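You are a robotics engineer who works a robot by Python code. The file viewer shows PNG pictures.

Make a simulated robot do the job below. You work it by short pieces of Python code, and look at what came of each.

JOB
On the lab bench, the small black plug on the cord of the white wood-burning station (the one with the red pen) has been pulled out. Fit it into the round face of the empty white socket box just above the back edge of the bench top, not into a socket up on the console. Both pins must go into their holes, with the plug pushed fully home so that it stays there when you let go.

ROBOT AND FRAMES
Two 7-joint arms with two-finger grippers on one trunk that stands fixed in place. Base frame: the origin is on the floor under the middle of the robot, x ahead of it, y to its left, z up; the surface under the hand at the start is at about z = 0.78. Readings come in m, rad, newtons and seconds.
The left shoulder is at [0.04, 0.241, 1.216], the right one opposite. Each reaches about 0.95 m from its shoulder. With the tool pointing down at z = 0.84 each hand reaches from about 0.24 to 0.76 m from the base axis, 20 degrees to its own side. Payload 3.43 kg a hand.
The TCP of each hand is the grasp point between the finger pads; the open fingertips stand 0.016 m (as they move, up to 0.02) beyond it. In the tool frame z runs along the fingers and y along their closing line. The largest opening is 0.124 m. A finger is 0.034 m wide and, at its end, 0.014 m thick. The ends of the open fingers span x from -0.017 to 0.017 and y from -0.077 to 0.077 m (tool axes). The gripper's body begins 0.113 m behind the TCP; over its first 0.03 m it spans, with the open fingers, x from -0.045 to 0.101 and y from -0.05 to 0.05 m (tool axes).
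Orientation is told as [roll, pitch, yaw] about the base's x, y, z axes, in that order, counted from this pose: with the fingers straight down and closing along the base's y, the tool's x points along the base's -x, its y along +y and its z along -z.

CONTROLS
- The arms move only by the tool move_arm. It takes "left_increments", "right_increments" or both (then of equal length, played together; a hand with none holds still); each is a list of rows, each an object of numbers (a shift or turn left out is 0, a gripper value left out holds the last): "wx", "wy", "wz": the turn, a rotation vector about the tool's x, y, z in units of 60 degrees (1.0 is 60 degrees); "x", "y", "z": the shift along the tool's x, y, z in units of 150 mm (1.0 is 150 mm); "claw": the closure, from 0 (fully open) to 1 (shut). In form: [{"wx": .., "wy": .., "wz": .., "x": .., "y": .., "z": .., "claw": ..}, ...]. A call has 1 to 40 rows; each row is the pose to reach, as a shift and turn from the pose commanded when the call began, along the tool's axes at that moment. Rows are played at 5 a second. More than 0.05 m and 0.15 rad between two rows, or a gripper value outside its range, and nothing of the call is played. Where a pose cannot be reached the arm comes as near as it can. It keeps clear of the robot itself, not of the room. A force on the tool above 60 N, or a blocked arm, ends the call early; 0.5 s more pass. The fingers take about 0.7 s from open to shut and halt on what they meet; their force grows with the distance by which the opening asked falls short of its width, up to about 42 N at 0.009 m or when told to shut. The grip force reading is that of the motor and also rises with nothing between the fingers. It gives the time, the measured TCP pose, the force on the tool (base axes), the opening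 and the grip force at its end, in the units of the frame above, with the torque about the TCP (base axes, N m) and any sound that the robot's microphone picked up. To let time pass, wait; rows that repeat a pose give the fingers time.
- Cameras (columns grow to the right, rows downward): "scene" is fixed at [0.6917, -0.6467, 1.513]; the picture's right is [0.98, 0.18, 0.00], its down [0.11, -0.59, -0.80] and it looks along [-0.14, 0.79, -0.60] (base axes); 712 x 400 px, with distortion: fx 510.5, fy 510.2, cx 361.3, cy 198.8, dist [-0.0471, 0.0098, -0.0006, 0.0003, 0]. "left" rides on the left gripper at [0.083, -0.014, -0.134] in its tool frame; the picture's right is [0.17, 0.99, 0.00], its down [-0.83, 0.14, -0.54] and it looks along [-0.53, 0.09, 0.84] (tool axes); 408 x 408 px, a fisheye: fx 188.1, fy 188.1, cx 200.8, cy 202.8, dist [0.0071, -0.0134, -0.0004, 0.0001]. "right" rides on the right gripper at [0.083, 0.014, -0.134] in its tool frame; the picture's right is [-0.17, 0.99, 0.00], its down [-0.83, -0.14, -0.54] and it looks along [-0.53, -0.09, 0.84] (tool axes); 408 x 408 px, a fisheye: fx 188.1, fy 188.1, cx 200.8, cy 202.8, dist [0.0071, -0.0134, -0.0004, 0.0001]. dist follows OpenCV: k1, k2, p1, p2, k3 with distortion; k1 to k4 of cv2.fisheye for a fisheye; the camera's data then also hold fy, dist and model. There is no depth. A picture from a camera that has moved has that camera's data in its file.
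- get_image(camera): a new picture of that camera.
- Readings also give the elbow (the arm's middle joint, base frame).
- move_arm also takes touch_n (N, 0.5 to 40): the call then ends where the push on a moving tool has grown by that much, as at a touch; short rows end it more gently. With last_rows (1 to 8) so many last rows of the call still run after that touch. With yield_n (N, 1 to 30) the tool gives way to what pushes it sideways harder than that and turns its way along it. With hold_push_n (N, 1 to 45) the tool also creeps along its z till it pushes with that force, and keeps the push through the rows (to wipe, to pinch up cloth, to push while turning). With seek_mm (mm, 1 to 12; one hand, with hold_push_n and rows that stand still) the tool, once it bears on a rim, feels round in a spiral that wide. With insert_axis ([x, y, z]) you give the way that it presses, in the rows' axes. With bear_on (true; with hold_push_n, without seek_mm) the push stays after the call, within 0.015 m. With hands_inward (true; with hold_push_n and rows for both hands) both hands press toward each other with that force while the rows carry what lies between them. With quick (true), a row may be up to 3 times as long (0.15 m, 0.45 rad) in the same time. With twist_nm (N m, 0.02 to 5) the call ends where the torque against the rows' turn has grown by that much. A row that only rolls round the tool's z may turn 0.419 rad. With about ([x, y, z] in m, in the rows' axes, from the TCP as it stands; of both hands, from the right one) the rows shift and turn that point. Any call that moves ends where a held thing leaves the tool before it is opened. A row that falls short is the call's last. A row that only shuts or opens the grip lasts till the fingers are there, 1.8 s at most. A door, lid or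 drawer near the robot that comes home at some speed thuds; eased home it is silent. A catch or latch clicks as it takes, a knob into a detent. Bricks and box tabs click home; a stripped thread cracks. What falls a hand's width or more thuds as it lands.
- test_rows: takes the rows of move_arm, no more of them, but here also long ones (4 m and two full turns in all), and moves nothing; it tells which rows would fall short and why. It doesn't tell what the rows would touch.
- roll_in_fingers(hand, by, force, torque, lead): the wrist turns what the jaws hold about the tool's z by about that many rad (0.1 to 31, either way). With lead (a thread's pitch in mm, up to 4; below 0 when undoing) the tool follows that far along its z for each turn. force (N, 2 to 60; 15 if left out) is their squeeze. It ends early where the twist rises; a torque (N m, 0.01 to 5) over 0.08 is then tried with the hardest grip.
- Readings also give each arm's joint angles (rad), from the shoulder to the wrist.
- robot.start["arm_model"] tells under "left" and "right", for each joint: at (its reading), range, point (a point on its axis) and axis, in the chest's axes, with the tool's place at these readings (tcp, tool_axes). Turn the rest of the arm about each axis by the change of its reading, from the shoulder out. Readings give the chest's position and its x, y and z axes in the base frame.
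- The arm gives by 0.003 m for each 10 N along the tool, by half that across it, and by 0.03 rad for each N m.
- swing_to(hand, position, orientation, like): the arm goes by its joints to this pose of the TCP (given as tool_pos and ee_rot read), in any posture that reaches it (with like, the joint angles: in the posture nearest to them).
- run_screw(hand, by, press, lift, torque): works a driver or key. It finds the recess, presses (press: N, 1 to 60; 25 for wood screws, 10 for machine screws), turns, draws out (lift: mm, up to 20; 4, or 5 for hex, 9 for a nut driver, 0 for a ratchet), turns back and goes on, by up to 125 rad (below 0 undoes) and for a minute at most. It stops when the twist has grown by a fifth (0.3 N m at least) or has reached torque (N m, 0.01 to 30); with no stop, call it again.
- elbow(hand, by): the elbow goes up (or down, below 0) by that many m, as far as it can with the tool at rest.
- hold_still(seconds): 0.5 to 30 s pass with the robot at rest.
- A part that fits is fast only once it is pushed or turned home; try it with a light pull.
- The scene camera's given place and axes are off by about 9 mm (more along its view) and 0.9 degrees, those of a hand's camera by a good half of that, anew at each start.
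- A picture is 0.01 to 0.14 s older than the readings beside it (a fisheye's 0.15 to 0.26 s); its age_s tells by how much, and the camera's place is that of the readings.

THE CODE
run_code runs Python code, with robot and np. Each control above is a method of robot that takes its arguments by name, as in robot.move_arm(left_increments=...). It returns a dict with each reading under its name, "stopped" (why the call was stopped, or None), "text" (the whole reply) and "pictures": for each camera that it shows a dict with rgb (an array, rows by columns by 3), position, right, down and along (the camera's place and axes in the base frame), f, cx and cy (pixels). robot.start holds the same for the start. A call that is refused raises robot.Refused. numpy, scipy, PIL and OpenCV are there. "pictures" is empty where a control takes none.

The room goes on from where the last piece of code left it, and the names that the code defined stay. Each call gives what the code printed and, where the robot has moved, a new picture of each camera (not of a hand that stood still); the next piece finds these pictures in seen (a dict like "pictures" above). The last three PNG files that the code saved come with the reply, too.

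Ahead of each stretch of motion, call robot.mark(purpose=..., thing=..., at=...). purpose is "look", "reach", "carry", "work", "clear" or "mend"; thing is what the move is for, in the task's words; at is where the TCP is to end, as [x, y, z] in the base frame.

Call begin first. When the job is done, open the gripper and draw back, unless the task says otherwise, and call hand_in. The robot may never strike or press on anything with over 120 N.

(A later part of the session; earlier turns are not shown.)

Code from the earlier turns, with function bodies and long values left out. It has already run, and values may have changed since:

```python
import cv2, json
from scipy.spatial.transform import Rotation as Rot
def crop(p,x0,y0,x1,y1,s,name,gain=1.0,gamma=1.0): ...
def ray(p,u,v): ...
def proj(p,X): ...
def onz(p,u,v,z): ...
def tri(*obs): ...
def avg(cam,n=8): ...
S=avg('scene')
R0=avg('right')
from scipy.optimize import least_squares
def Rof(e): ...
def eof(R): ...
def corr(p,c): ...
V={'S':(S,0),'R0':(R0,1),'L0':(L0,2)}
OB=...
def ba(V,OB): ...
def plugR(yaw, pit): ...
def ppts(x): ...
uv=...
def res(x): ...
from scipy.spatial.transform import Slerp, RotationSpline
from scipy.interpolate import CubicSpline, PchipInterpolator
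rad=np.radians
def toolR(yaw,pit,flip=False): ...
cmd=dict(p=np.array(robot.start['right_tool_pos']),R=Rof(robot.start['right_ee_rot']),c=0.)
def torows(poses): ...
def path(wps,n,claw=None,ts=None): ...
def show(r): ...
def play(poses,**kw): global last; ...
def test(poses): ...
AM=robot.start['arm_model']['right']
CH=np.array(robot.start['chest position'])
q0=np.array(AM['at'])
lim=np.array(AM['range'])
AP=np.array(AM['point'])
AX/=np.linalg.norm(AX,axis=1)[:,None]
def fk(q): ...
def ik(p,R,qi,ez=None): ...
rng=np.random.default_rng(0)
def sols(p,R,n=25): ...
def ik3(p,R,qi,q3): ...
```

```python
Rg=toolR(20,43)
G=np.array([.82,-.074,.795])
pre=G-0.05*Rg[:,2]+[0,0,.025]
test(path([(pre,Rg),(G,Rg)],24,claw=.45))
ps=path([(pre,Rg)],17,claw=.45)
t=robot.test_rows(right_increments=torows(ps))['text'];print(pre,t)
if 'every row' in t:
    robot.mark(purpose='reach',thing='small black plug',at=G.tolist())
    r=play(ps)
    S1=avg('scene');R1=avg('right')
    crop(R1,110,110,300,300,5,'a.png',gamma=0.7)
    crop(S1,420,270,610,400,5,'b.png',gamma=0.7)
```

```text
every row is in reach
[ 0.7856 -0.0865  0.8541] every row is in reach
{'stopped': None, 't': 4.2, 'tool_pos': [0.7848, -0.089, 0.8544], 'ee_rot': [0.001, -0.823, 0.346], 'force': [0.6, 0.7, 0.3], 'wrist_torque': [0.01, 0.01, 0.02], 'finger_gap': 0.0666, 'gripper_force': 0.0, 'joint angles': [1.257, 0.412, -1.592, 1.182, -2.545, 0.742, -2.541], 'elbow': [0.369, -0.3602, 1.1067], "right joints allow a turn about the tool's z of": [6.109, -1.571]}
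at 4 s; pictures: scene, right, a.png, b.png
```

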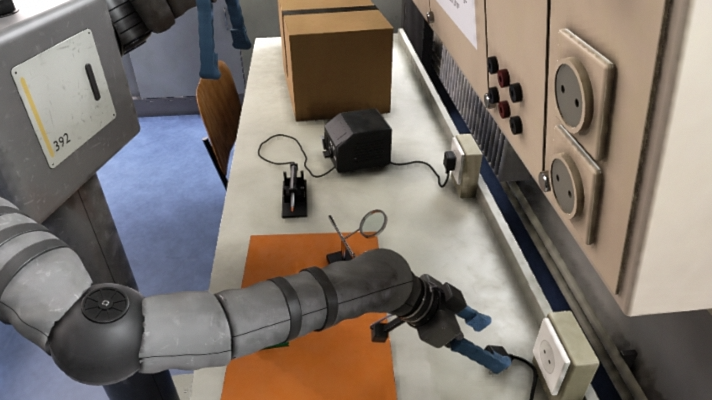

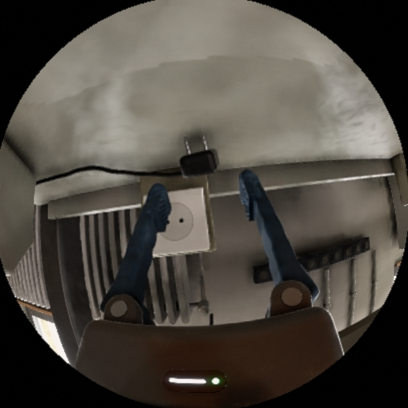

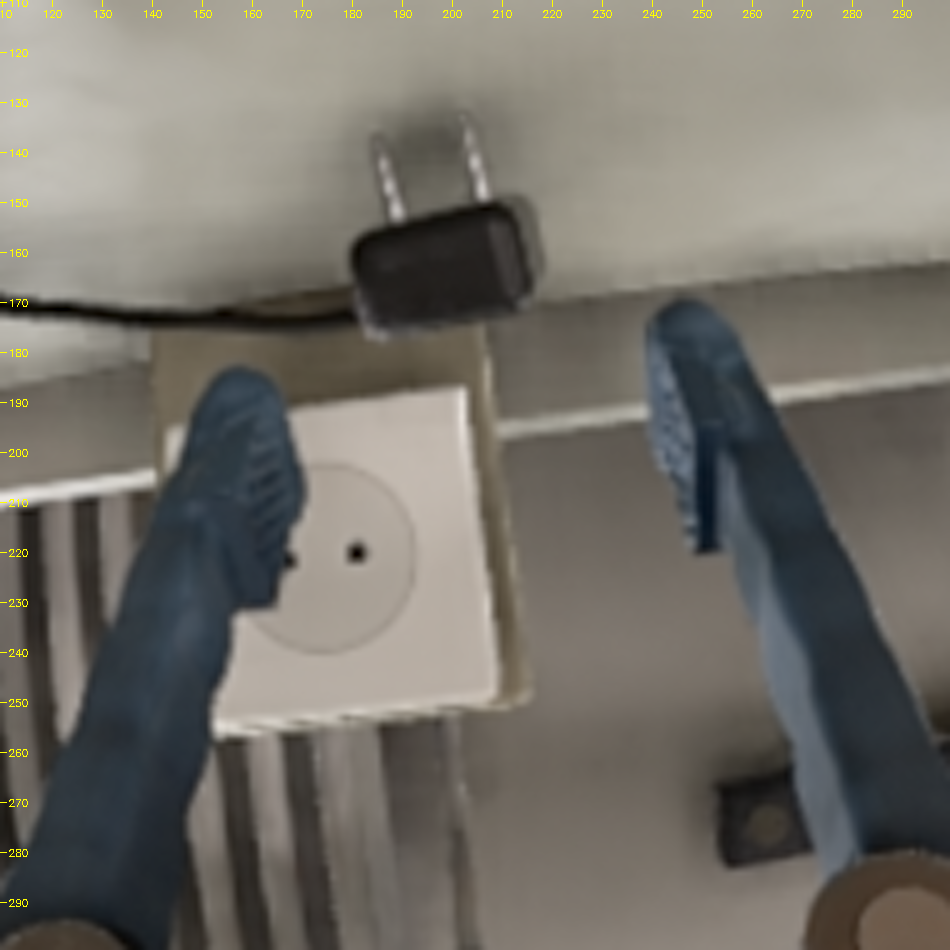

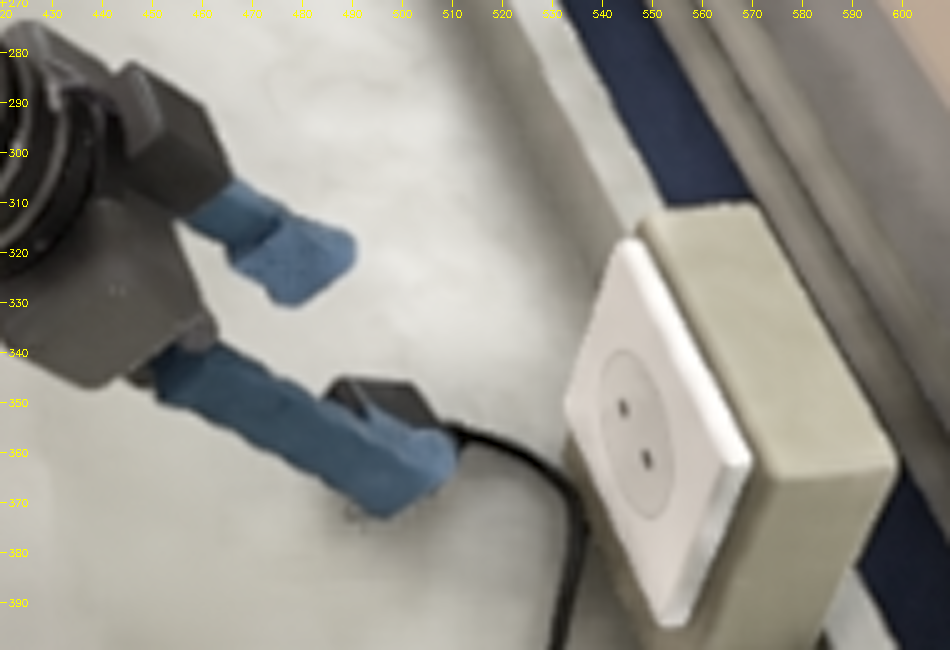

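```python
V['R1']=(R1,1)
OB['hL']['R1']=(181,220);OB['hR']['R1']=(167.1,221.7)
OB['tL']=dict(S=(483.9,363.8),R0=(228.8,246.3),R1=(202.6,132.5))
OB['tR']=dict(S=(488.8,372.4),R1=(185.3,136.5))
OB['qTL']=dict(S=(543.7,317),R0=(236.6,281.3),R1=(209.3,248.3))
OB['qBL']=dict(S=(532.3,351),R0=(234,264.2),R1=(202.3,186.6))
OB['qBR']=dict(S=(552,394.7),R0=(215.6,269.6),R1=(142.7,195))
OB['xTL']=dict(S=(547.5,312),R1=(216.3,249.9))
cc,zt,PX,s=ba(V,OB)
print(cc,zt,s.cost)
for n in PX: print(n,PX[n])
Sc=corr(S,cc[0]);R1c=corr(R1,cc[1])
print(R1['position'],R1c['position'])
crop(R1,0,130,150,240,6,'a.png',gamma=0.6)
crop(R1,170,120,230,185,14,'b.png',gamma=0.5)
crop(S1,440,295,520,380,11,'c.png',gamma=0.7)
```

```text
[[-0.011  -0.0033  0.013   0.0107  0.0035 -0.0096]
 [-0.0014  0.0006 -0.0017 -0.0057 -0.003  -0.0029]
 [-0.0006 -0.0001  0.0007 -0.0011 -0.0034 -0.0012]] 0.7789702184439032 37.42307540424947
mA [0.2896 0.1697 0.7802]
mB [0.5617 0.2346 0.7798]
mC [ 0.4011 -0.2932  0.78  ]
mD [ 0.6711 -0.2295  0.78  ]
p1 [ 0.3825 -0.0465  0.7821]
p2 [ 0.4327 -0.0297  0.783 ]
p3 [ 0.4586 -0.1018  0.7817]
p4 [ 0.4076 -0.1194  0.7809]
b1 [0.7752 0.4133 0.9036]
b2 [0.7475 0.5051 0.9066]
b3 [0.7404 0.397  0.7868]
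hL [ 0.874  -0.096   0.8596]
hR [ 0.8795 -0.1141  0.8595]
c1 [ 0.9094 -0.0446  0.9039]
c2 [ 0.9362 -0.1414  0.9056]
tL [ 0.7938 -0.0767  0.7813]
tR [ 0.8016 -0.0934  0.7818]
qTL [ 0.868  -0.0643  0.9004]
qBL [ 0.8674 -0.0642  0.8182]
qBR [ 0.8904 -0.1439  0.8187]
xTL [ 0.8737 -0.0542  0.9036]
[ 0.6351 -0.1271  0.8836] [ 0.6339 -0.1289  0.8843]
at 4 s; pictures: a.png, b.png, c.png
```

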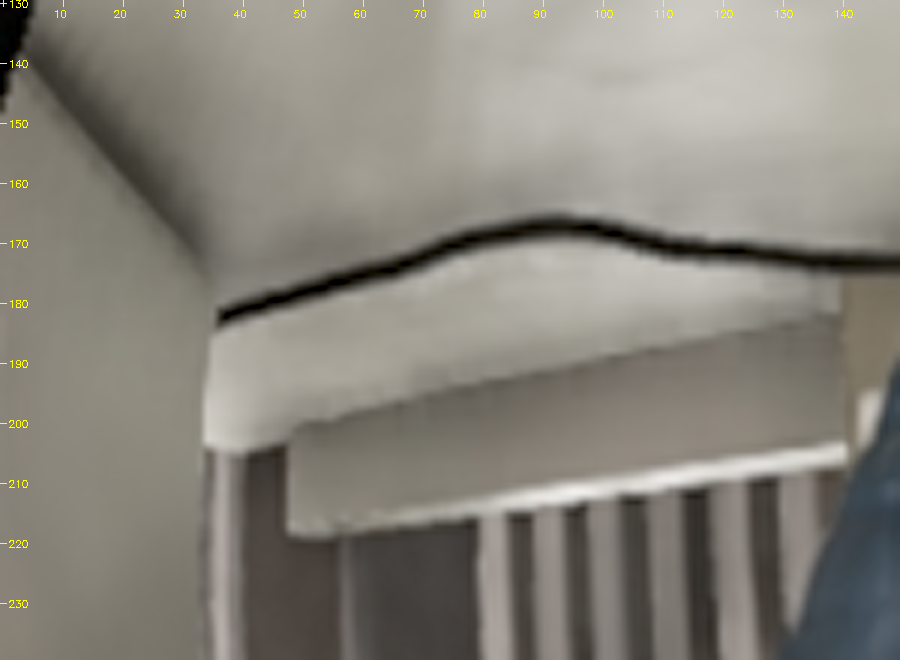

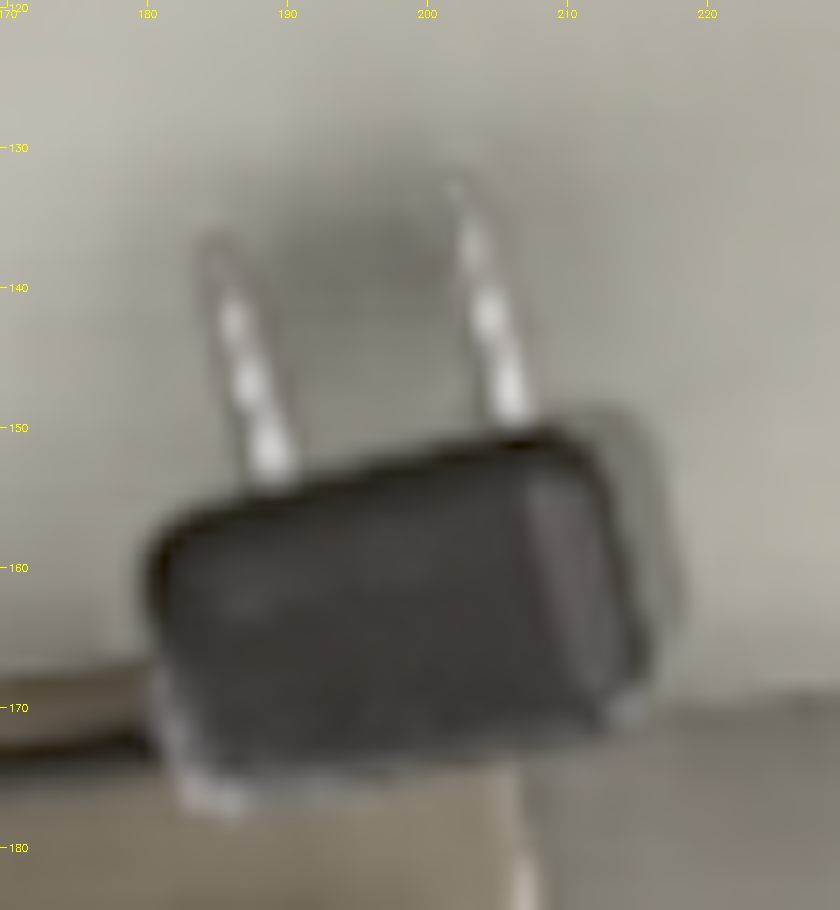

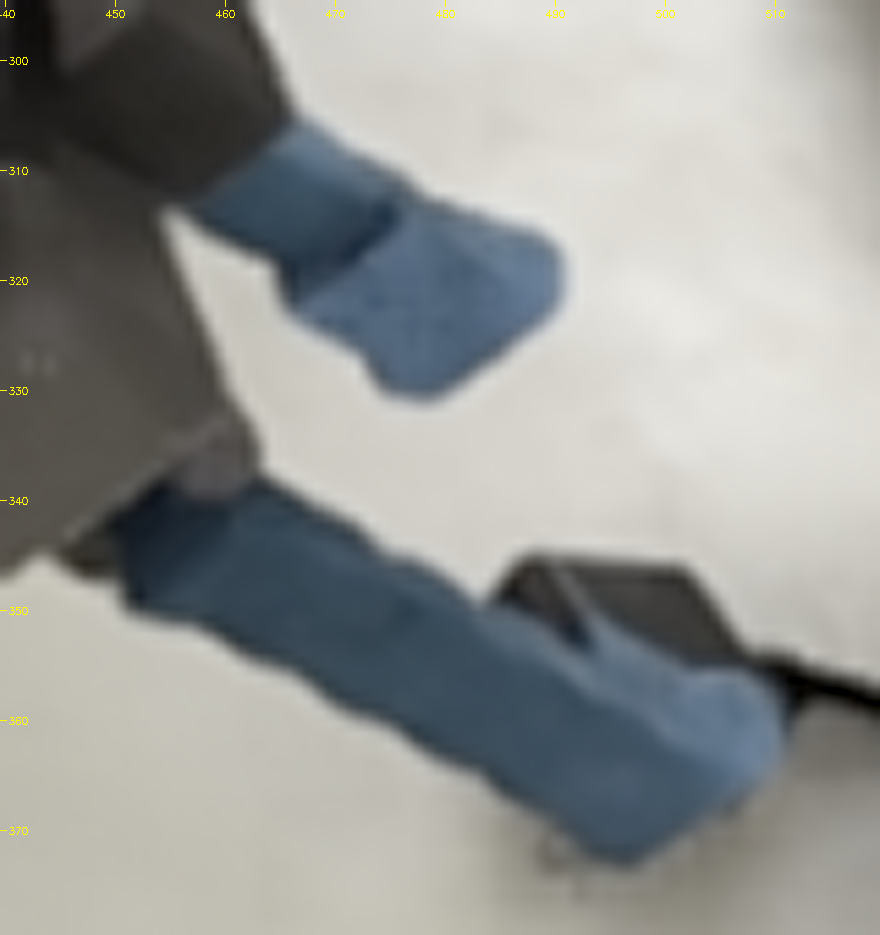

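```python
def res(x):
    X=ppts(x);c,w,a=plugR(x[3],x[4])
    u1=proj(R1c,X[[0,3,4,5,7,8]])-np.array([(216.3,171),(181.8,178),(213,149.3),(178.8,156.7),(202.4,131.7),(185.1,135.8)])
    return np.r_[((proj(Sc,X)-uv)/0.6).ravel(),(u1/.7).ravel(),(X[7,2]-zt-.001)/.0007,(X[6,2]-zt)/.001]
s=least_squares(res,[.82,-.08,.785,.47,2.1,.036,.018,.018,.02,.019],x_scale=.01)
xp=s.x;print(xp,np.degrees(xp[3:5]),s.cost);print(ppts(xp))
c_,w_,a_=plugR(xp[3],xp[4]);cen=xp[:3]-a_*xp[8]/2+c_*(xp[7]-xp[6])/2;print('centre',cen)
p=np.array(last['right_tool_pos']);R=Rof(last['right_ee_rot'])
F=np.array([p+R@[sx*.017,sy*.0333,z] for sy in(1,-1) for z in(.019,-.015) for sx in(1,-1)])
print(proj(Sc,F).round(1));print(proj(R1c,F).round(1))
Rc=corr(R0,cc[1])
for u in [(36,182.5),(60,175),(92,167),(120,171.5),(150,173),(170,174)]:print(onz(R1c,*u,zt+.002))
for u in [(178,265.5),(198,260),(215,262),(226,262),(232,258)]:print(onz(Rc,*u,zt+.002))
print('station side',onz(R1c,5,140,zt),onz(R1c,35,176,zt))
```

```text
[ 0.8059 -0.0794  0.7958  0.5687  2.1384  0.0327  0.02    0.0217  0.0208
  0.0182] [ 32.5837 122.5235] 56.38316662029165
[[ 0.7923 -0.0687  0.8241]
 [ 0.8219 -0.0498  0.8017]
 [ 0.8395 -0.0773  0.8017]
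 [ 0.8099 -0.0962  0.8241]
 [ 0.7829 -0.0747  0.8065]
 [ 0.8005 -0.1023  0.8065]
 [ 0.8301 -0.0833  0.7841]
 [ 0.7925 -0.0767  0.7804]
 [ 0.8027 -0.0927  0.7804]]
centre [ 0.8112 -0.076   0.8041]
[[477.2 334.9]
 [492.8 323.3]
 [464.8 327.7]
 [480.5 315.7]
 [491.6 368.3]
 [508.5 356.4]
 [478.7 361.4]
 [495.7 349.1]]
[[235.8 168.4]
 [238.3 200.5]
 [243.2 186.3]
 [244.8 222.4]
 [162.8 179.5]
 [171.7 209.7]
 [154.9 199. ]
 [166.7 232.3]]
[ 0.8971 -0.3304  0.781 ]
[ 0.8806 -0.2708  0.781 ]
[ 0.866  -0.2119  0.781 ]
[ 0.8915 -0.1765  0.781 ]
[ 0.9062 -0.1324  0.781 ]
[ 0.9157 -0.1008  0.781 ]
[ 0.8806 -0.3075  0.781 ]
[ 0.8551 -0.2126  0.781 ]
[ 0.8814 -0.1427  0.781 ]
[ 0.891  -0.0955  0.781 ]
[ 0.869 -0.068  0.781]
station side [ 0.7664 -0.2917  0.779 ] [ 0.8748 -0.3173  0.779 ]
at 4 s; pictures: none, as the robot has not moved
```

```python
def sync(n=6):
    rs=[robot.get_image(camera='right') for i in range(n)]
    if 'right_tool_pos' not in rs[0]: rs=[last]
    cmd['p']=np.mean([r['right_tool_pos'] for r in rs],0);cmd['R']=Rot.from_matrix([Rof(r['right_ee_rot']) for r in rs]).mean().as_matrix()
sync(1)
G=np.array([.8065,-.0785,.809])
for yaw in(28,26,24,22,20):
    Rg=toolR(yaw,42);ps=path([(G,Rg)],6)
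    t=robot.test_rows(right_increments=torows(ps))['text'];print(yaw,t)
    if 'every row' in t:break
robot.mark(purpose='reach',thing='small black plug',at=G.tolist())
r=play(ps)
S2=avg('scene',4);R2=avg('right',4)
crop(R2,110,110,300,300,5,'a.png',gamma=0.7)
crop(S2,420,290,610,400,5,'b.png',gamma=0.7)
```

```text
28 every row is in reach
{'stopped': None, 't': 6.1, 'tool_pos': [0.8066, -0.0771, 0.8072], 'ee_rot': [-0.001, -0.831, 0.489], 'force': [0.2, 0.4, -0.8], 'wrist_torque': [0.0, 0.0, -0.01], 'finger_gap': 0.0666, 'gripper_force': 0.0, 'joint angles': [1.258, 0.295, -1.742, 0.885, -2.042, 0.429, -2.885], 'elbow': [0.3815, -0.3187, 1.1013], "right joints allow a turn about the tool's z of": [6.283, -0.524]}
at 6 s; pictures: scene, right, a.png, b.png
```

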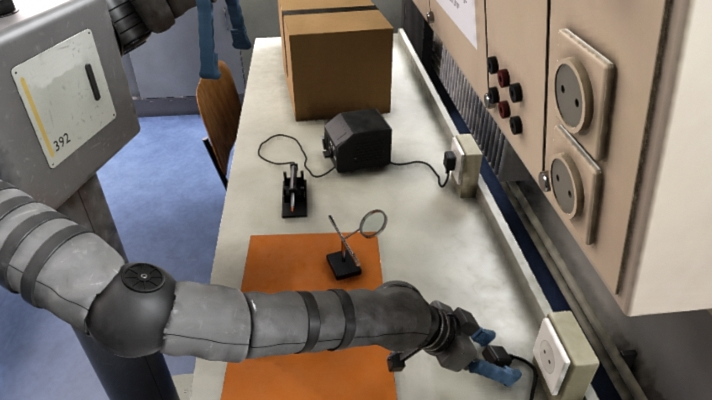

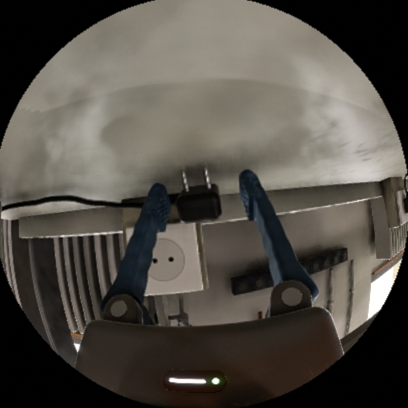

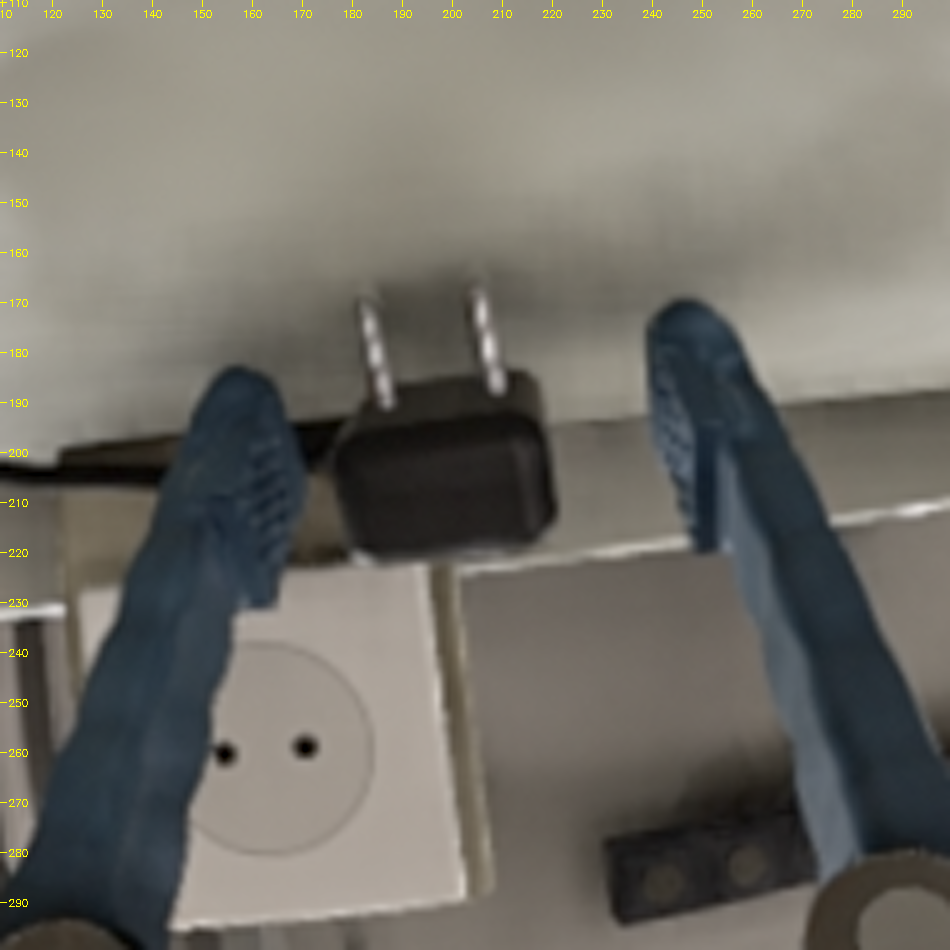

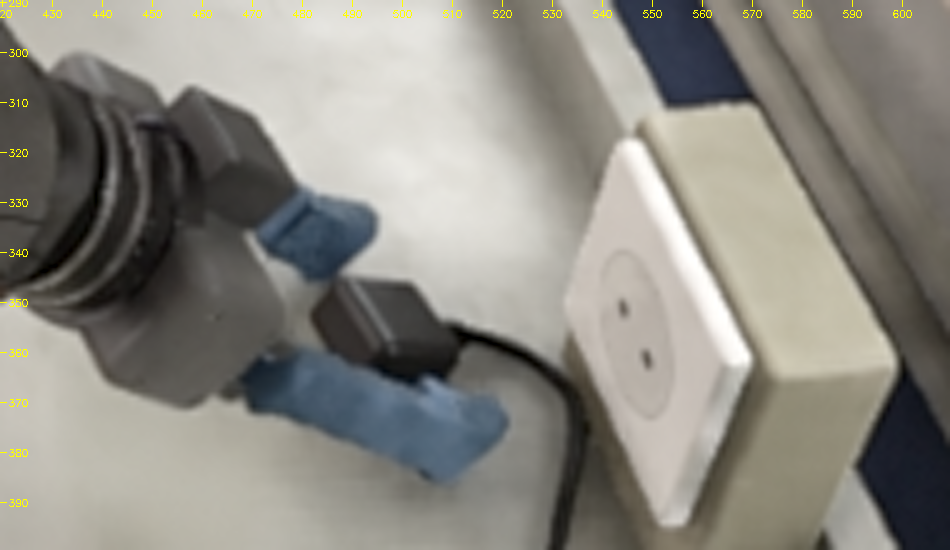

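```python
r=play([(cmd['p'],cmd['R'],1.0)])
S3=avg('scene',4);R3=avg('right',4);T3=(np.array(r['right_tool_pos']),Rof(r['right_ee_rot']))
crop(R3,150,150,260,250,8,'a.png',gamma=0.6)
for yaw in(0,-15,-30):
    D=np.array([.69,-.135,.809]);Rd=toolR(yaw,42)
    print(yaw);test(path([((G+D)/2+[0,0,.025],toolR((28+yaw)/2,42)),(D,Rd),(D+[.005,0,.008],toolR(yaw,94))],25))
```

```text
{'stopped': None, 't': 7.5, 'tool_pos': [0.8064, -0.0774, 0.8071], 'ee_rot': [-0.002, -0.839, 0.49], 'force': [1.1, 0.4, 1.2], 'mean force': [-0.12, -0.02, 0.29], 'wrist_torque': [-0.02, -0.01, -0.03], 'finger_gap': 0.036, 'gripper_force': 41.8, 'joint angles': [1.257, 0.298, -1.74, 0.892, -2.066, 0.421, -2.861], 'elbow': [0.3777, -0.3191, 1.0971], "right joints allow a turn about the tool's z of": [6.283, -0.524]}
0
right hand would fall short: row 11, 12, 13, 14, 24, 25 (row 11: joint 5 at its end (1 is at the shoulder); short by 0.011 m and 0.035 rad; another posture of the arm reaches the last pose)
-15
every row is in reach
-30
every row is in reach
at 8 s; pictures: scene, right, a.png
```

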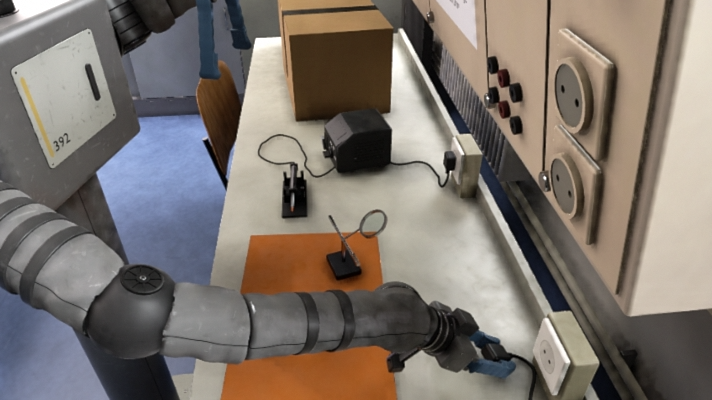

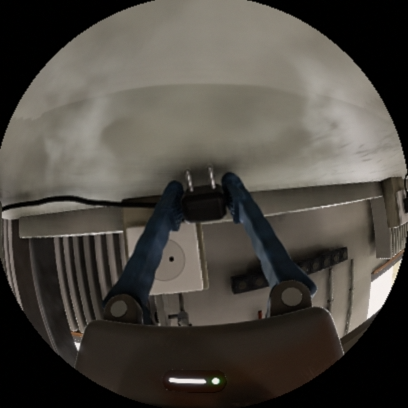

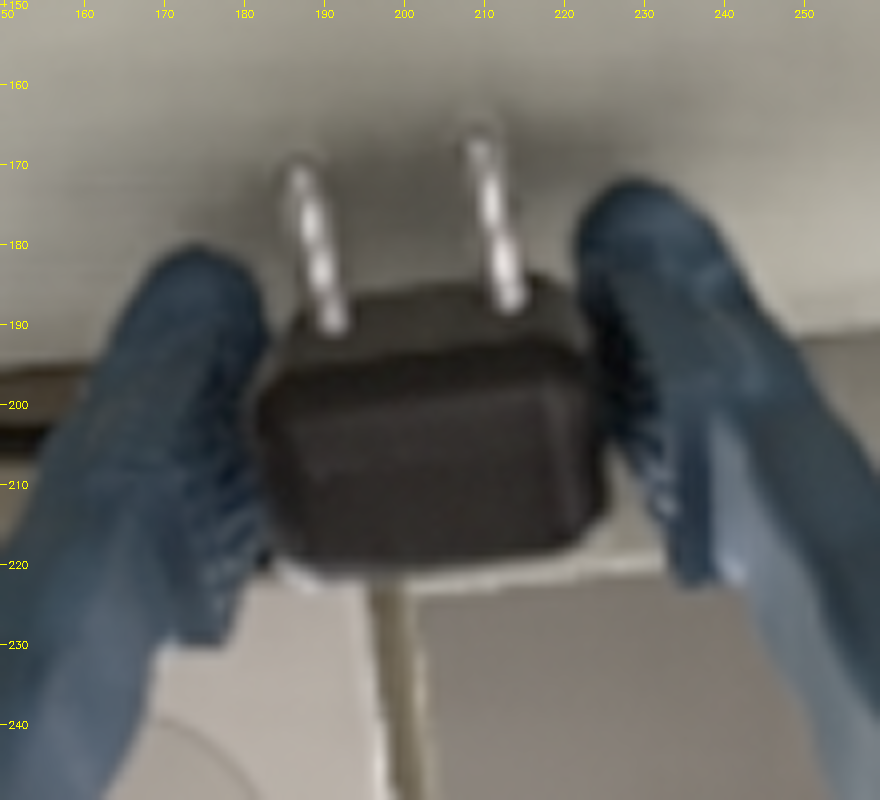

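```python
for D in([.69,-.135,.809],[.695,-.18,.809],[.68,-.10,.809]):
  for yaw in(25,15,0,-15,-30):
    print(D,yaw)
    for q3 in(-2.3,-2.0,-1.7):
        q,e=ik3(np.array(D),toolR(yaw,42),np.array([1.2,.5,q3,1.5,-2.8,1.,-2.]),q3)
        q2,e2=ik3(np.array(D)+[.008,0,.008],toolR(yaw,93),np.array([1.3,.2,q3,.7,-2.,1.5,-2.8]),q3)
        print('  ',q.round(2),round(e,4),q2.round(2),round(e2,4))
```

```text
[0.69, -0.135, 0.809] 25
   [ 1.57  0.53 -2.3   1.55 -3.05  0.5  -1.51] 0.0 [ 1.49 -0.   -2.3   0.44 -1.36  1.49 -3.66] 0.0
   [ 1.39  0.63 -2.    1.55 -2.87  0.57 -1.95] 0.0 [ 1.43  0.03 -2.    0.44 -1.7   1.57 -3.65] 0.0
   [ 1.19  0.68 -1.7   1.55 -2.79  0.66 -2.29] 0.0 [ 1.37  0.05 -1.7   0.44 -2.03  1.66 -3.68] 0.0
[0.69, -0.135, 0.809] 15
   [ 1.57  0.48 -2.3   1.59 -3.04  0.72 -1.47] 0.0 [ 1.48 -0.   -2.3   0.43 -1.35  1.49 -3.49] 0.0
   [ 1.39  0.59 -2.    1.59 -2.99  0.8  -1.82] 0.0 [ 1.43  0.03 -2.    0.43 -1.69  1.57 -3.49] 0.0
   [ 1.19  0.63 -1.7   1.59 -2.99  0.88 -2.1 ] 0.0 [ 1.37  0.05 -1.7   0.43 -2.02  1.66 -3.51] 0.0
[0.69, -0.135, 0.809] 0
   [ 1.57  0.38 -2.3   1.58 -2.99  1.01 -1.42] 0.0 [ 1.48  0.   -2.3   0.43 -1.33  1.49 -3.24] 0.0
   [ 1.38  0.49 -2.    1.58 -3.06  1.12 -1.71] 0.0 [ 1.43  0.04 -2.    0.43 -1.67  1.57 -3.23] 0.0
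   [ 1.18  0.54 -1.7   1.58 -3.15  1.2  -1.96] 0.0 [ 1.37  0.05 -1.7   0.43 -2.01  1.65 -3.25] 0.0
[0.69, -0.135, 0.809] -15
   [ 1.57  0.26 -2.3   1.5  -2.88  1.24 -1.37] 0.0 [ 1.49  0.01 -2.3   0.45 -1.32  1.47 -2.97] 0.0
   [ 1.38  0.37 -2.    1.5  -3.06  1.39 -1.63] 0.0 [ 1.44  0.05 -2.    0.45 -1.66  1.55 -2.96] 0.0
   [ 1.18  0.43 -1.7   1.5  -3.23  1.49 -1.88] 0.0 [ 1.37  0.07 -1.7   0.45 -1.99  1.64 -2.99] 0.0
[0.69, -0.135, 0.809] -30
   [ 1.55  0.13 -2.3   1.36 -2.73  1.41 -1.34] 0.0 [ 1.5   0.03 -2.3   0.49 -1.3   1.45 -2.69] 0.0
   [ 1.38  0.24 -2.    1.36 -3.    1.6  -1.58] 0.0 [ 1.44  0.07 -2.    0.49 -1.64  1.53 -2.69] 0.0
   [ 1.19  0.3  -1.7   1.36 -3.26  1.73 -1.82] 0.0 [ 1.37  0.09 -1.7   0.49 -1.98  1.63 -2.71] 0.0
[0.695, -0.18, 0.809] 25
   [ 1.57  0.62 -2.3   1.54 -3.05  0.4  -1.52] 0.0 [ 1.49  0.07 -2.3   0.46 -1.36  1.48 -3.71] 0.0
   [ 1.39  0.71 -2.    1.54 -2.8   0.47 -2.01] 0.0 [ 1.44  0.1  -2.    0.46 -1.69  1.56 -3.71] 0.0
   [ 1.2   0.75 -1.7   1.54 -2.69  0.57 -2.36] 0.0 [ 1.37  0.12 -1.7   0.46 -2.02  1.65 -3.73] 0.0
[0.695, -0.18, 0.809] 15
   [ 1.57  0.58 -2.3   1.58 -3.05  0.64 -1.49] 0.0 [ 1.49  0.07 -2.3   0.45 -1.35  1.49 -3.55] 0.0
   [ 1.39  0.67 -2.    1.58 -2.96  0.71 -1.84] 0.0 [ 1.44  0.1  -2.    0.45 -1.68  1.56 -3.55] 0.0
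   [ 1.19  0.72 -1.7   1.58 -2.93  0.78 -2.13] 0.0 [ 1.37  0.12 -1.7   0.45 -2.01  1.65 -3.57] 0.0
[0.695, -0.18, 0.809] 0
   [ 1.57  0.48 -2.3   1.59 -3.01  0.94 -1.43] 0.0 [ 1.49  0.07 -2.3   0.45 -1.33  1.48 -3.3 ] 0.0
   [ 1.39  0.58 -2.    1.59 -3.05  1.04 -1.72] 0.0 [ 1.43  0.11 -2.    0.45 -1.67  1.56 -3.29] 0.0
   [ 1.18  0.63 -1.7   1.59 -3.11  1.11 -1.96] 0.0 [ 1.37  0.12 -1.7   0.45 -2.    1.65 -3.31] 0.0
[0.695, -0.18, 0.809] -15
   [ 1.57  0.36 -2.3   1.53 -2.91  1.19 -1.38] 0.0 [ 1.49  0.08 -2.3   0.46 -1.31  1.47 -3.04] 0.0
   [ 1.39  0.47 -2.    1.53 -3.06  1.32 -1.64] 0.0 [ 1.44  0.12 -2.    0.46 -1.65  1.55 -3.03] 0.0
   [ 1.19  0.52 -1.7   1.53 -3.2   1.41 -1.87] 0.0 [ 1.37  0.14 -1.7   0.46 -1.98  1.64 -3.05] 0.0
[0.695, -0.18, 0.809] -30
   [ 1.56  0.24 -2.3   1.41 -2.77  1.37 -1.34] 0.0 [ 1.5   0.1  -2.3   0.49 -1.3   1.45 -2.76] 0.0
   [ 1.39  0.34 -2.    1.41 -3.01  1.54 -1.58] 0.0 [ 1.44  0.13 -2.    0.49 -1.64  1.53 -2.75] 0.0
   [ 1.2   0.39 -1.7   1.41 -3.24  1.66 -1.81] 0.0 [ 1.38  0.15 -1.7   0.49 -1.97  1.63 -2.77] 0.0
[0.68, -0.1, 0.809] 25
   [ 1.57  0.47 -2.3   1.58 -3.06  0.58 -1.5 ] 0.0 [ 1.5  -0.03 -2.3   0.5  -1.36  1.47 -3.57] 0.0
   [ 1.39  0.58 -2.    1.58 -2.93  0.65 -1.91] 0.0 [ 1.44  0.01 -2.    0.5  -1.7   1.56 -3.56] 0.0
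   [ 1.19  0.62 -1.7   1.58 -2.87  0.74 -2.24] 0.0 [ 1.37  0.03 -1.7   0.5  -2.05  1.66 -3.59] 0.0
[0.68, -0.1, 0.809] 15
   [ 1.57  0.41 -2.3   1.6  -3.05  0.8  -1.46] 0.0 [ 1.5  -0.03 -2.3   0.5  -1.35  1.47 -3.4 ] 0.0
   [ 1.38  0.52 -2.    1.6  -3.03  0.88 -1.8 ] 0.0 [ 1.44  0.01 -2.    0.5  -1.69  1.56 -3.4 ] 0.0
   [ 1.18  0.58 -1.7   1.6  -3.04  0.96 -2.08] 0.0 [ 1.37  0.03 -1.7   0.5  -2.04  1.66 -3.42] 0.0
[0.68, -0.1, 0.809] 0
   [ 1.57  0.31 -2.3   1.58 -2.98  1.08 -1.4 ] 0.0 [ 1.5  -0.03 -2.3   0.5  -1.33  1.46 -3.15] 0.0
   [ 1.38  0.42 -2.    1.58 -3.08  1.19 -1.7 ] 0.0 [ 1.44  0.01 -2.    0.5  -1.68  1.55 -3.14] 0.0
   [ 1.17  0.48 -1.7   1.58 -3.19  1.28 -1.96] 0.0 [ 1.37  0.03 -1.7   0.5  -2.02  1.65 -3.16] 0.0
[0.68, -0.1, 0.809] -15
   [ 1.57  0.18 -2.3   1.49 -2.86  1.29 -1.36] 0.0 [ 1.51 -0.02 -2.3   0.52 -1.32  1.44 -2.88] 0.0
   [ 1.38  0.3  -2.    1.49 -3.06  1.45 -1.63] 0.0 [ 1.45  0.03 -2.    0.52 -1.66  1.53 -2.87] 0.0
   [ 1.18  0.36 -1.7   1.49 -3.26  1.56 -1.88] 0.0 [ 1.37  0.05 -1.7   0.52 -2.01  1.64 -2.9 ] 0.0
[0.68, -0.1, 0.809] -30
   [ 1.55  0.06 -2.3   1.34 -2.7   1.45 -1.33] 0.0 [ 1.52 -0.   -2.3   0.55 -1.3   1.42 -2.6 ] 0.0
   [ 1.38  0.17 -2.    1.34 -3.    1.65 -1.58] 0.0 [ 1.45  0.04 -2.    0.55 -1.65  1.51 -2.59] 0.0
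   [ 1.19  0.22 -1.7   1.34 -3.29  1.79 -1.82] 0.0 [ 1.38  0.06 -1.7   0.55 -1.99  1.62 -2.62] 0.0
at 8 s; pictures: none, as the robot has not moved
```

```python
D=np.array([.69,-.125,.8095]);Rd=toolR(-35,44)
wp=[(G+(D-G)*.25+[0,0,.018],toolR(12,50)),(G+(D-G)*.7+[0,0,.02],toolR(-17,51)),(D,Rd)]
ps=path(wp,13)
for q3 in(-2.3,-2.1):
    q=np.array(last['right_joint angles'])
    for p,R,_ in ps:
        q,e=ik3(p,R,q,q3);print(q.round(2),round(e,4))
    print()
test(ps)
test(path(wp+[(D+[.005,0,.01],toolR(-35,94)),([.72,-.14,.86],toolR(-35,94)@Rot.from_rotvec([0,0,1.1]).as_matrix()),([.85,-.112,.862],toolR(16,28,True))],38))
```

```text
[ 1.49  0.21 -2.3   0.94 -1.95  0.2  -2.32] 0.0
[ 1.52  0.22 -2.3   1.   -2.08  0.28 -2.18] 0.0
[ 1.55  0.22 -2.3   1.05 -2.14  0.4  -2.1 ] 0.0
[ 1.58  0.21 -2.3   1.1  -2.16  0.52 -2.06] 0.0
[ 1.6   0.21 -2.3   1.16 -2.27  0.64 -1.91] 0.0
[ 1.61  0.2  -2.3   1.21 -2.35  0.77 -1.78] 0.0
[ 1.62  0.19 -2.3   1.25 -2.4   0.9  -1.68] 0.0
[ 1.63  0.17 -2.3   1.28 -2.42  1.01 -1.61] 0.0
[ 1.63  0.15 -2.3   1.3  -2.46  1.13 -1.53] 0.0
[ 1.61  0.13 -2.3   1.31 -2.52  1.24 -1.45] 0.0
[ 1.59  0.11 -2.3   1.3  -2.57  1.32 -1.4 ] 0.0
[ 1.57  0.09 -2.3   1.29 -2.6   1.39 -1.37] 0.0
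[ 1.55  0.08 -2.3   1.28 -2.61  1.43 -1.35] 0.0

[ 1.42  0.26 -2.1   0.94 -2.01  0.3  -2.5 ] 0.0
[ 1.44  0.27 -2.1   1.   -2.14  0.39 -2.36] 0.0
[ 1.47  0.28 -2.1   1.05 -2.22  0.51 -2.27] 0.0
[ 1.5   0.27 -2.1   1.1  -2.27  0.63 -2.2 ] 0.0
[ 1.51  0.27 -2.1   1.16 -2.38  0.76 -2.06] 0.0
[ 1.52  0.27 -2.1   1.21 -2.47  0.89 -1.93] 0.0
[ 1.52  0.26 -2.1   1.25 -2.53  1.02 -1.83] 0.0
[ 1.53  0.24 -2.1   1.28 -2.57  1.15 -1.75] 0.0
[ 1.52  0.22 -2.1   1.3  -2.63  1.26 -1.67] 0.0
[ 1.5   0.2  -2.1   1.31 -2.7   1.37 -1.6 ] 0.0
[ 1.48  0.18 -2.1   1.3  -2.75  1.46 -1.55] 0.0
[ 1.46  0.16 -2.1   1.29 -2.79  1.53 -1.52] 0.0
[ 1.45  0.15 -2.1   1.28 -2.81  1.57 -1.5 ] 0.0

every row is in reach
right hand would fall short: row 22, 23, 35, 36, 37, 38 (row 22: the arm is stretched; short by 0.004 m and 0.052 rad; another posture of the arm reaches the last pose)
at 8 s; pictures: scene
```

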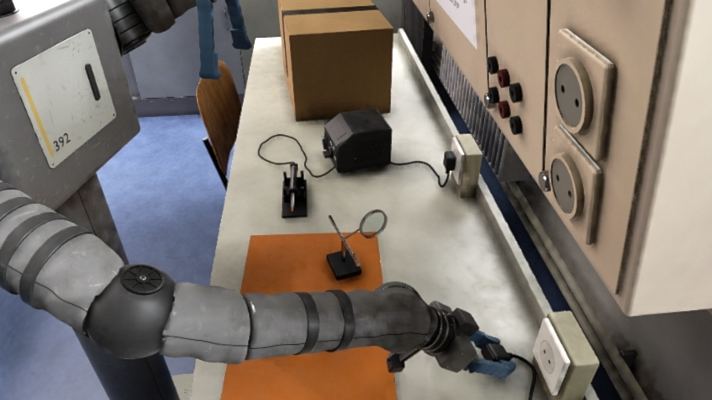

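```python
H=(PX['hL']+PX['hR'])/2;nS=np.array([np.cos(rad(16)),np.sin(rad(16)),0])
for pit in(28,33,38,42):
  for back in(.025,.06):
    print(pit,back)
    for q3 in(-2.2,-1.9,-1.6,-1.2):
        q,e=ik3(H-nS*back+[0,0,.004],toolR(16,pit,True),np.array([1.2,.15,q3,.7,-2.5,.6,.8]),q3);print('  ',q.round(2),round(e,4))
for pit in(28,33,38):
    Ri=toolR(16,pit,True);Rr=toolR(-35,122-pit)
    print(pit);test(path(wp+[(D+[.003,0,.01],Rr),([.70,-.125,.85],toolR(-35,117-pit)@Rot.from_rotvec([0,0,.5]).as_matrix()),(H-nS*.06,Ri),(H-nS*.025,Ri)],40))
```

```text
28 0.025
   [ 1.45  0.26 -2.2   0.93 -3.15  0.35  1.91] 0.0
   [ 1.34  0.31 -1.9   0.93 -2.99  0.37  1.45] 0.0
   [ 1.21  0.34 -1.6   0.93 -2.89  0.42  1.06] 0.0
   [ 1.04  0.31 -1.2   0.93 -2.85  0.5   0.61] 0.0
28 0.06
   [ 1.49  0.36 -2.2   1.15 -3.25  0.48  1.91] 0.0
   [ 1.35  0.42 -1.9   1.15 -3.13  0.5   1.51] 0.0
   [ 1.19  0.45 -1.6   1.15 -3.04  0.53  1.14] 0.0
   [ 0.99  0.42 -1.2   1.15 -2.98  0.6   0.7 ] 0.0
33 0.025
   [ 1.48  0.24 -2.2   0.9  -2.7   0.3   1.51] 0.0
   [ 1.36  0.3  -1.9   0.9  -2.61  0.38  1.09] 0.0
   [ 1.24  0.32 -1.6   0.9  -2.62  0.47  0.78] 0.0
   [ 1.08  0.29 -1.2   0.9  -2.7   0.59  0.43] 0.0
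33 0.06
   [ 1.52  0.34 -2.2   1.13 -2.93  0.42  1.65] 0.0
   [ 1.38  0.41 -1.9   1.13 -2.83  0.49  1.25] 0.0
   [ 1.23  0.44 -1.6   1.13 -2.8   0.58  0.92] 0.0
   [ 1.02  0.4  -1.2   1.13 -2.84  0.69  0.53] 0.0
38 0.025
   [ 1.5   0.22 -2.2   0.85 -2.18  0.3   1.01] 0.0
   [ 1.39  0.27 -1.9   0.85 -2.27  0.43  0.76] 0.0
   [ 1.27  0.29 -1.6   0.85 -2.4   0.55  0.55] 0.0
   [ 1.12  0.26 -1.2   0.85 -2.59  0.69  0.28] 0.0
38 0.06
   [ 1.54  0.32 -2.2   1.09 -2.56  0.4   1.33] 0.0
   [ 1.41  0.39 -1.9   1.09 -2.55  0.52  0.99] 0.0
   [ 1.26  0.41 -1.6   1.09 -2.6   0.63  0.72] 0.0
   [ 1.06  0.38 -1.2   1.09 -2.73  0.78  0.4 ] 0.0
42 0.025
   [ 1.5   0.19 -2.2   0.79 -1.82  0.36  0.65] 0.0
   [ 1.4   0.24 -1.9   0.79 -2.05  0.49  0.52] 0.0
   [ 1.29  0.26 -1.6   0.79 -2.26  0.61  0.38] 0.0
   [ 1.15  0.23 -1.2   0.79 -2.52  0.76  0.17] 0.0
42 0.06
   [ 1.56  0.3  -2.2   1.05 -2.25  0.41  1.04] 0.0
   [ 1.43  0.37 -1.9   1.05 -2.34  0.56  0.79] 0.0
   [ 1.28  0.39 -1.6   1.05 -2.46  0.69  0.57] 0.0
   [ 1.09  0.36 -1.2   1.05 -2.65  0.85  0.3 ] 0.0
28
right hand would fall short: row 36, 37, 38, 39, 40 (row 36: joint 3, 5, 7 at its end (1 is at the shoulder); short by 0.004 m and 1.344 rad; another posture of the arm reaches the last pose)
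33
right hand would fall short: row 35, 36, 37, 38, 39, 40 (row 35: joint 3, 7 at its end (1 is at the shoulder); short by 0.004 m and 1.536 rad; another posture of the arm reaches the last pose)
38
right hand would fall short: row 35, 36, 37, 38, 39, 40 (row 35: joint 3, 7 at its end (1 is at the shoulder); short by 0.006 m and 2.112 rad; another posture of the arm reaches the last pose)
at 8 s; pictures: scene
```

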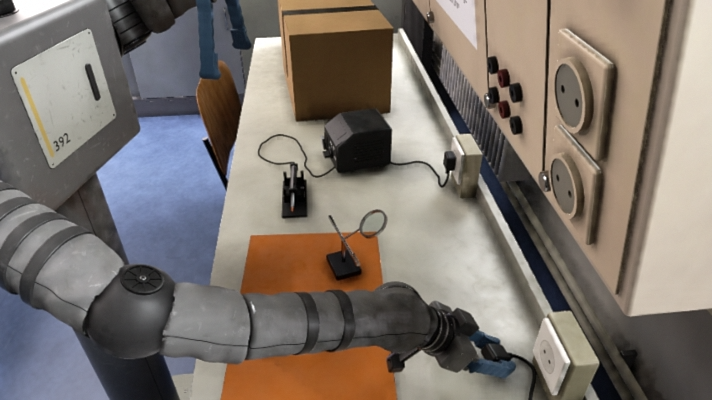

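```python
D=np.array([.693,-.125,.8105])
wp=[(G+(D-G)*.25+[0,0,.018],toolR(12,50)),(G+(D-G)*.7+[0,0,.02],toolR(-17,51)),(D,toolR(-33,44))]
ps=path(wp,13);test(ps)
robot.mark(purpose='carry',thing='small black plug',at=D.tolist())
r=play(ps)
S4=avg('scene',4);R4=avg('right',4);T4=(np.array(r['right_tool_pos']),Rof(r['right_ee_rot']))
crop(R4,150,150,260,250,8,'a.png',gamma=0.6)
```

```text
every row is in reach
{'stopped': None, 't': 10.7, 'tool_pos': [0.6932, -0.1231, 0.8093], 'ee_rot': [0.0, -0.803, -0.576], 'force': [-0.3, 0.2, -1.0], 'wrist_torque': [0.01, 0.01, 0.04], 'finger_gap': 0.036, 'gripper_force': 41.6, 'joint angles': [1.478, 0.141, -2.155, 1.286, -2.765, 1.503, -1.464], 'elbow': [0.401, -0.2663, 1.1611], "right joints allow a turn about the tool's z of": [4.538, -1.745]}
at 11 s; pictures: scene, right, a.png
```

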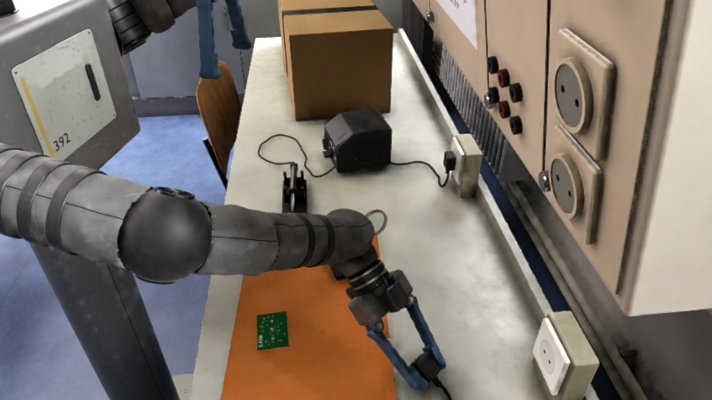

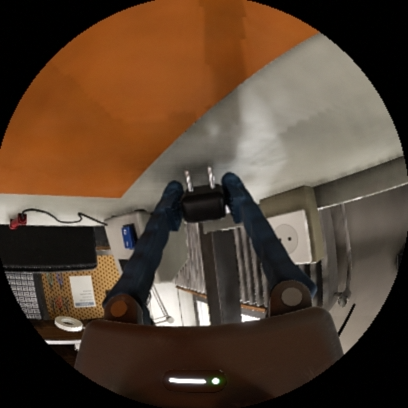

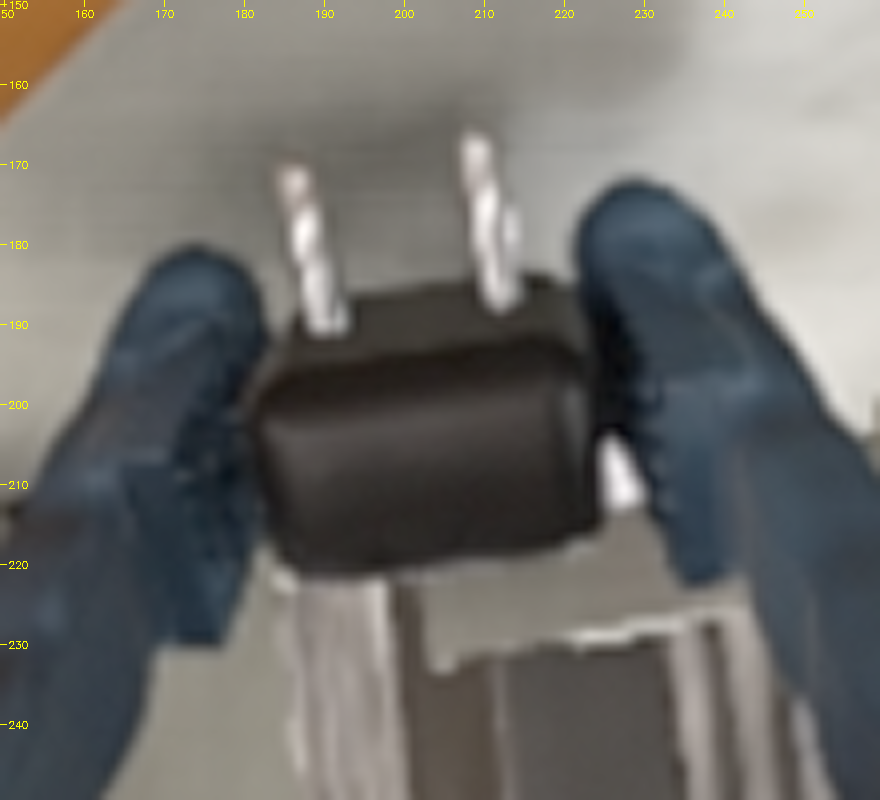

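```python
V['R2']=(R2,1)
OB['hL']['R2']=(170.6,258.9);OB['hR']['R2']=(154.5,260.2)
OB['tL']['R2']=(205.4,167);OB['tR']['R2']=(183.1,169)
OB['qTL']['R2']=(202.8,289.2);OB['qBR']['R2']=(125,227.3);OB['xTL']['R2']=(208.3,288.8)
cc,zt,PX,s=ba(V,OB);print(cc,zt,s.cost);print({n:PX[n] for n in('hL','hR','tL','tR')})
Sc=corr(S,cc[0]);R1c=corr(R1,cc[1]);R2c=corr(R2,cc[1])
from scipy.spatial import ConvexHull
ii=np.arange(150)+.5;SPH=np.c_[np.sqrt(1-(1-2*ii/150)**2)*np.cos(2.39996*ii),np.sqrt(1-(1-2*ii/150)**2)*np.sin(2.39996*ii),1-2*ii/150]
def body(o,c,w,a,W,H1,H2,Dp,r):
    C=np.array([o+c*h+w*s_*(W/2-r)-a*d for h in(-H1+r,H2-r) for s_ in(1,-1) for d in(r,Dp-r)])
    return (C[:,None]+r*SPH[None]).reshape(-1,3)
def sild(p,X,pts):
    E=ConvexHull(proj(p,X)).equations
    return (np.array(pts)@E[:,:2].T+E[:,2]).max(1)
silS=[(483.5,349.3),(486,346.3),(488.5,344.5),(494,345),(500,345.5),(503,347.6),(506,352),(511,362),(508,365.7),(505,368),(499,367.7),(493,367.5),(489.5,365.5),(486,360),(483,355.7),(481.5,352.5)]
sil1=[(186,155),(195,152.7),(203,150.7),(180,159),(180.3,165),(181.3,172),(190,176.6),(200,174.7),(210,172.4),(215.5,169),(215,161),(213,153.5)]
sil2=[(196,185.2),(203,184.5),(213,183.5),(217.3,188),(219,198),(221,210),(216.5,217.5),(177.6,211),(176.3,202),(180.5,191)]
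def res(x):
    o=x[:3];c,w,a=plugR(x[3],x[4]);W,H1,H2,Dp,L,r=x[5:]
    X=body(o,c,w,a,W,H1,H2,Dp,r);Pn=np.array([o+a*L+w*.0095,o+a*L-w*.0095,o+w*.0095,o-w*.0095])
    return np.r_[sild(Sc,X,silS)/.3,sild(R1c,X,sil1)/.6,sild(R2c,X,sil2)/.6,(proj(Sc,Pn[:2])-[(483.7,364),(488.7,372.5)]).ravel()/.4,
      (proj(R1c,Pn[:2])-[(202.3,131.7),(185.1,135.8)]).ravel()/.6,(proj(R2c,Pn)-[(205.3,166.3),(183,168.3),(209.2,187.5),(187.2,190.3)]).ravel()/.5,(r-.004)/.001]
s=least_squares(res,np.r_[xp,.004],x_scale=.01);xq=s.x;print(xq,np.degrees(xq[3:5]),s.cost);print(s.fun.round(1))
```

```text
[[-0.0116 -0.0025  0.0141  0.0123  0.0028 -0.007 ]
 [-0.0012  0.001  -0.0028 -0.0033 -0.0034 -0.0018]
 [-0.0004 -0.0002 -0.     -0.0003 -0.0039 -0.0001]] 0.7805383815867313 40.84415893407982
{'hL': array([ 0.8717, -0.0964,  0.8597]), 'hR': array([ 0.8772, -0.1142,  0.8596]), 'tL': array([ 0.791 , -0.0773,  0.7829]), 'tR': array([ 0.7993, -0.0936,  0.7822])}
[ 0.8039 -0.0812  0.7986  0.4572  2.0646  0.0332  0.019   0.0172  0.0215
  0.0192  0.0037] [ 26.1971 118.2918] 47.05439898277335
[ 0.3  0.4  0.1  0.9  2.2 -0.4  0.4  0.5  0.8 -1.5 -2.1 -0.4 -2.  -0.9
  0.7  0.6 -0.5 -0.7 -0.1  0.1  1.5  2.5  0.   0.  -0.6 -1.5 -3.9 -4.6
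  1.2  0.7  0.4  1.  -0.   0.9 -1.5  1.   0.2  0.1  0.3 -0.2  0.8  1.7
  1.4  0.6  0.5  0.6  0.1 -1.7 -1.   1.1 -1.3  0.9 -1.7  1.5 -0.3]
at 11 s; pictures: none, as the robot has not moved
```

```python
ot=T3[1].T@(xq[:3]-T3[0]);print(ot);ot[1]=0
o2=T4[0]+toolR(-33,42)@ot;o2[2]=xq[2]
c_,w_,a_=plugR(rad(-33),rad(120))
G2=o2-a_*.0265-c_*.002;print(o2,G2)
cmd['p']=T4[0].copy()
ps=[(cmd['p'],cmd['R'],.53)]+[(p,R,.53) for p,R,_ in path([(G2,toolR(-33,86))],8)]
t=robot.test_rows(right_increments=torows(ps))['text'];print(t)
if 'every row' in t:
    robot.mark(purpose='reach',thing='small black plug',at=G2.tolist())
    r=play(ps)
    S5=avg('scene',6);R5=avg('right',6);T5=(np.array(r['right_tool_pos']),Rof(r['right_ee_rot']))
    crop(R5,145,135,265,245,8,'a.png',gamma=0.6)
    crop(S5,385,320,475,400,10,'b.png',gamma=0.6)
```

```text
[ 0.009  -0.0022  0.0027]
[ 0.6898 -0.1209  0.7986] [ 0.6995 -0.1272  0.8225]
every row is in reach
{'stopped': None, 't': 13.5, 'tool_pos': [0.6998, -0.128, 0.8229], 'ee_rot': [-0.003, -0.067, -0.577], 'force': [-0.2, -0.2, 0.2], 'wrist_torque': [0.03, 0.0, 0.02], 'finger_gap': 0.0586, 'gripper_force': 0.0, 'joint angles': [1.431, 0.155, -1.824, 0.733, -1.96, 1.497, -2.402], 'elbow': [0.4035, -0.2668, 1.1564], "right joints allow a turn about the tool's z of": [5.585, -0.524]}
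at 13 s; pictures: scene, right, a.png, b.png
```

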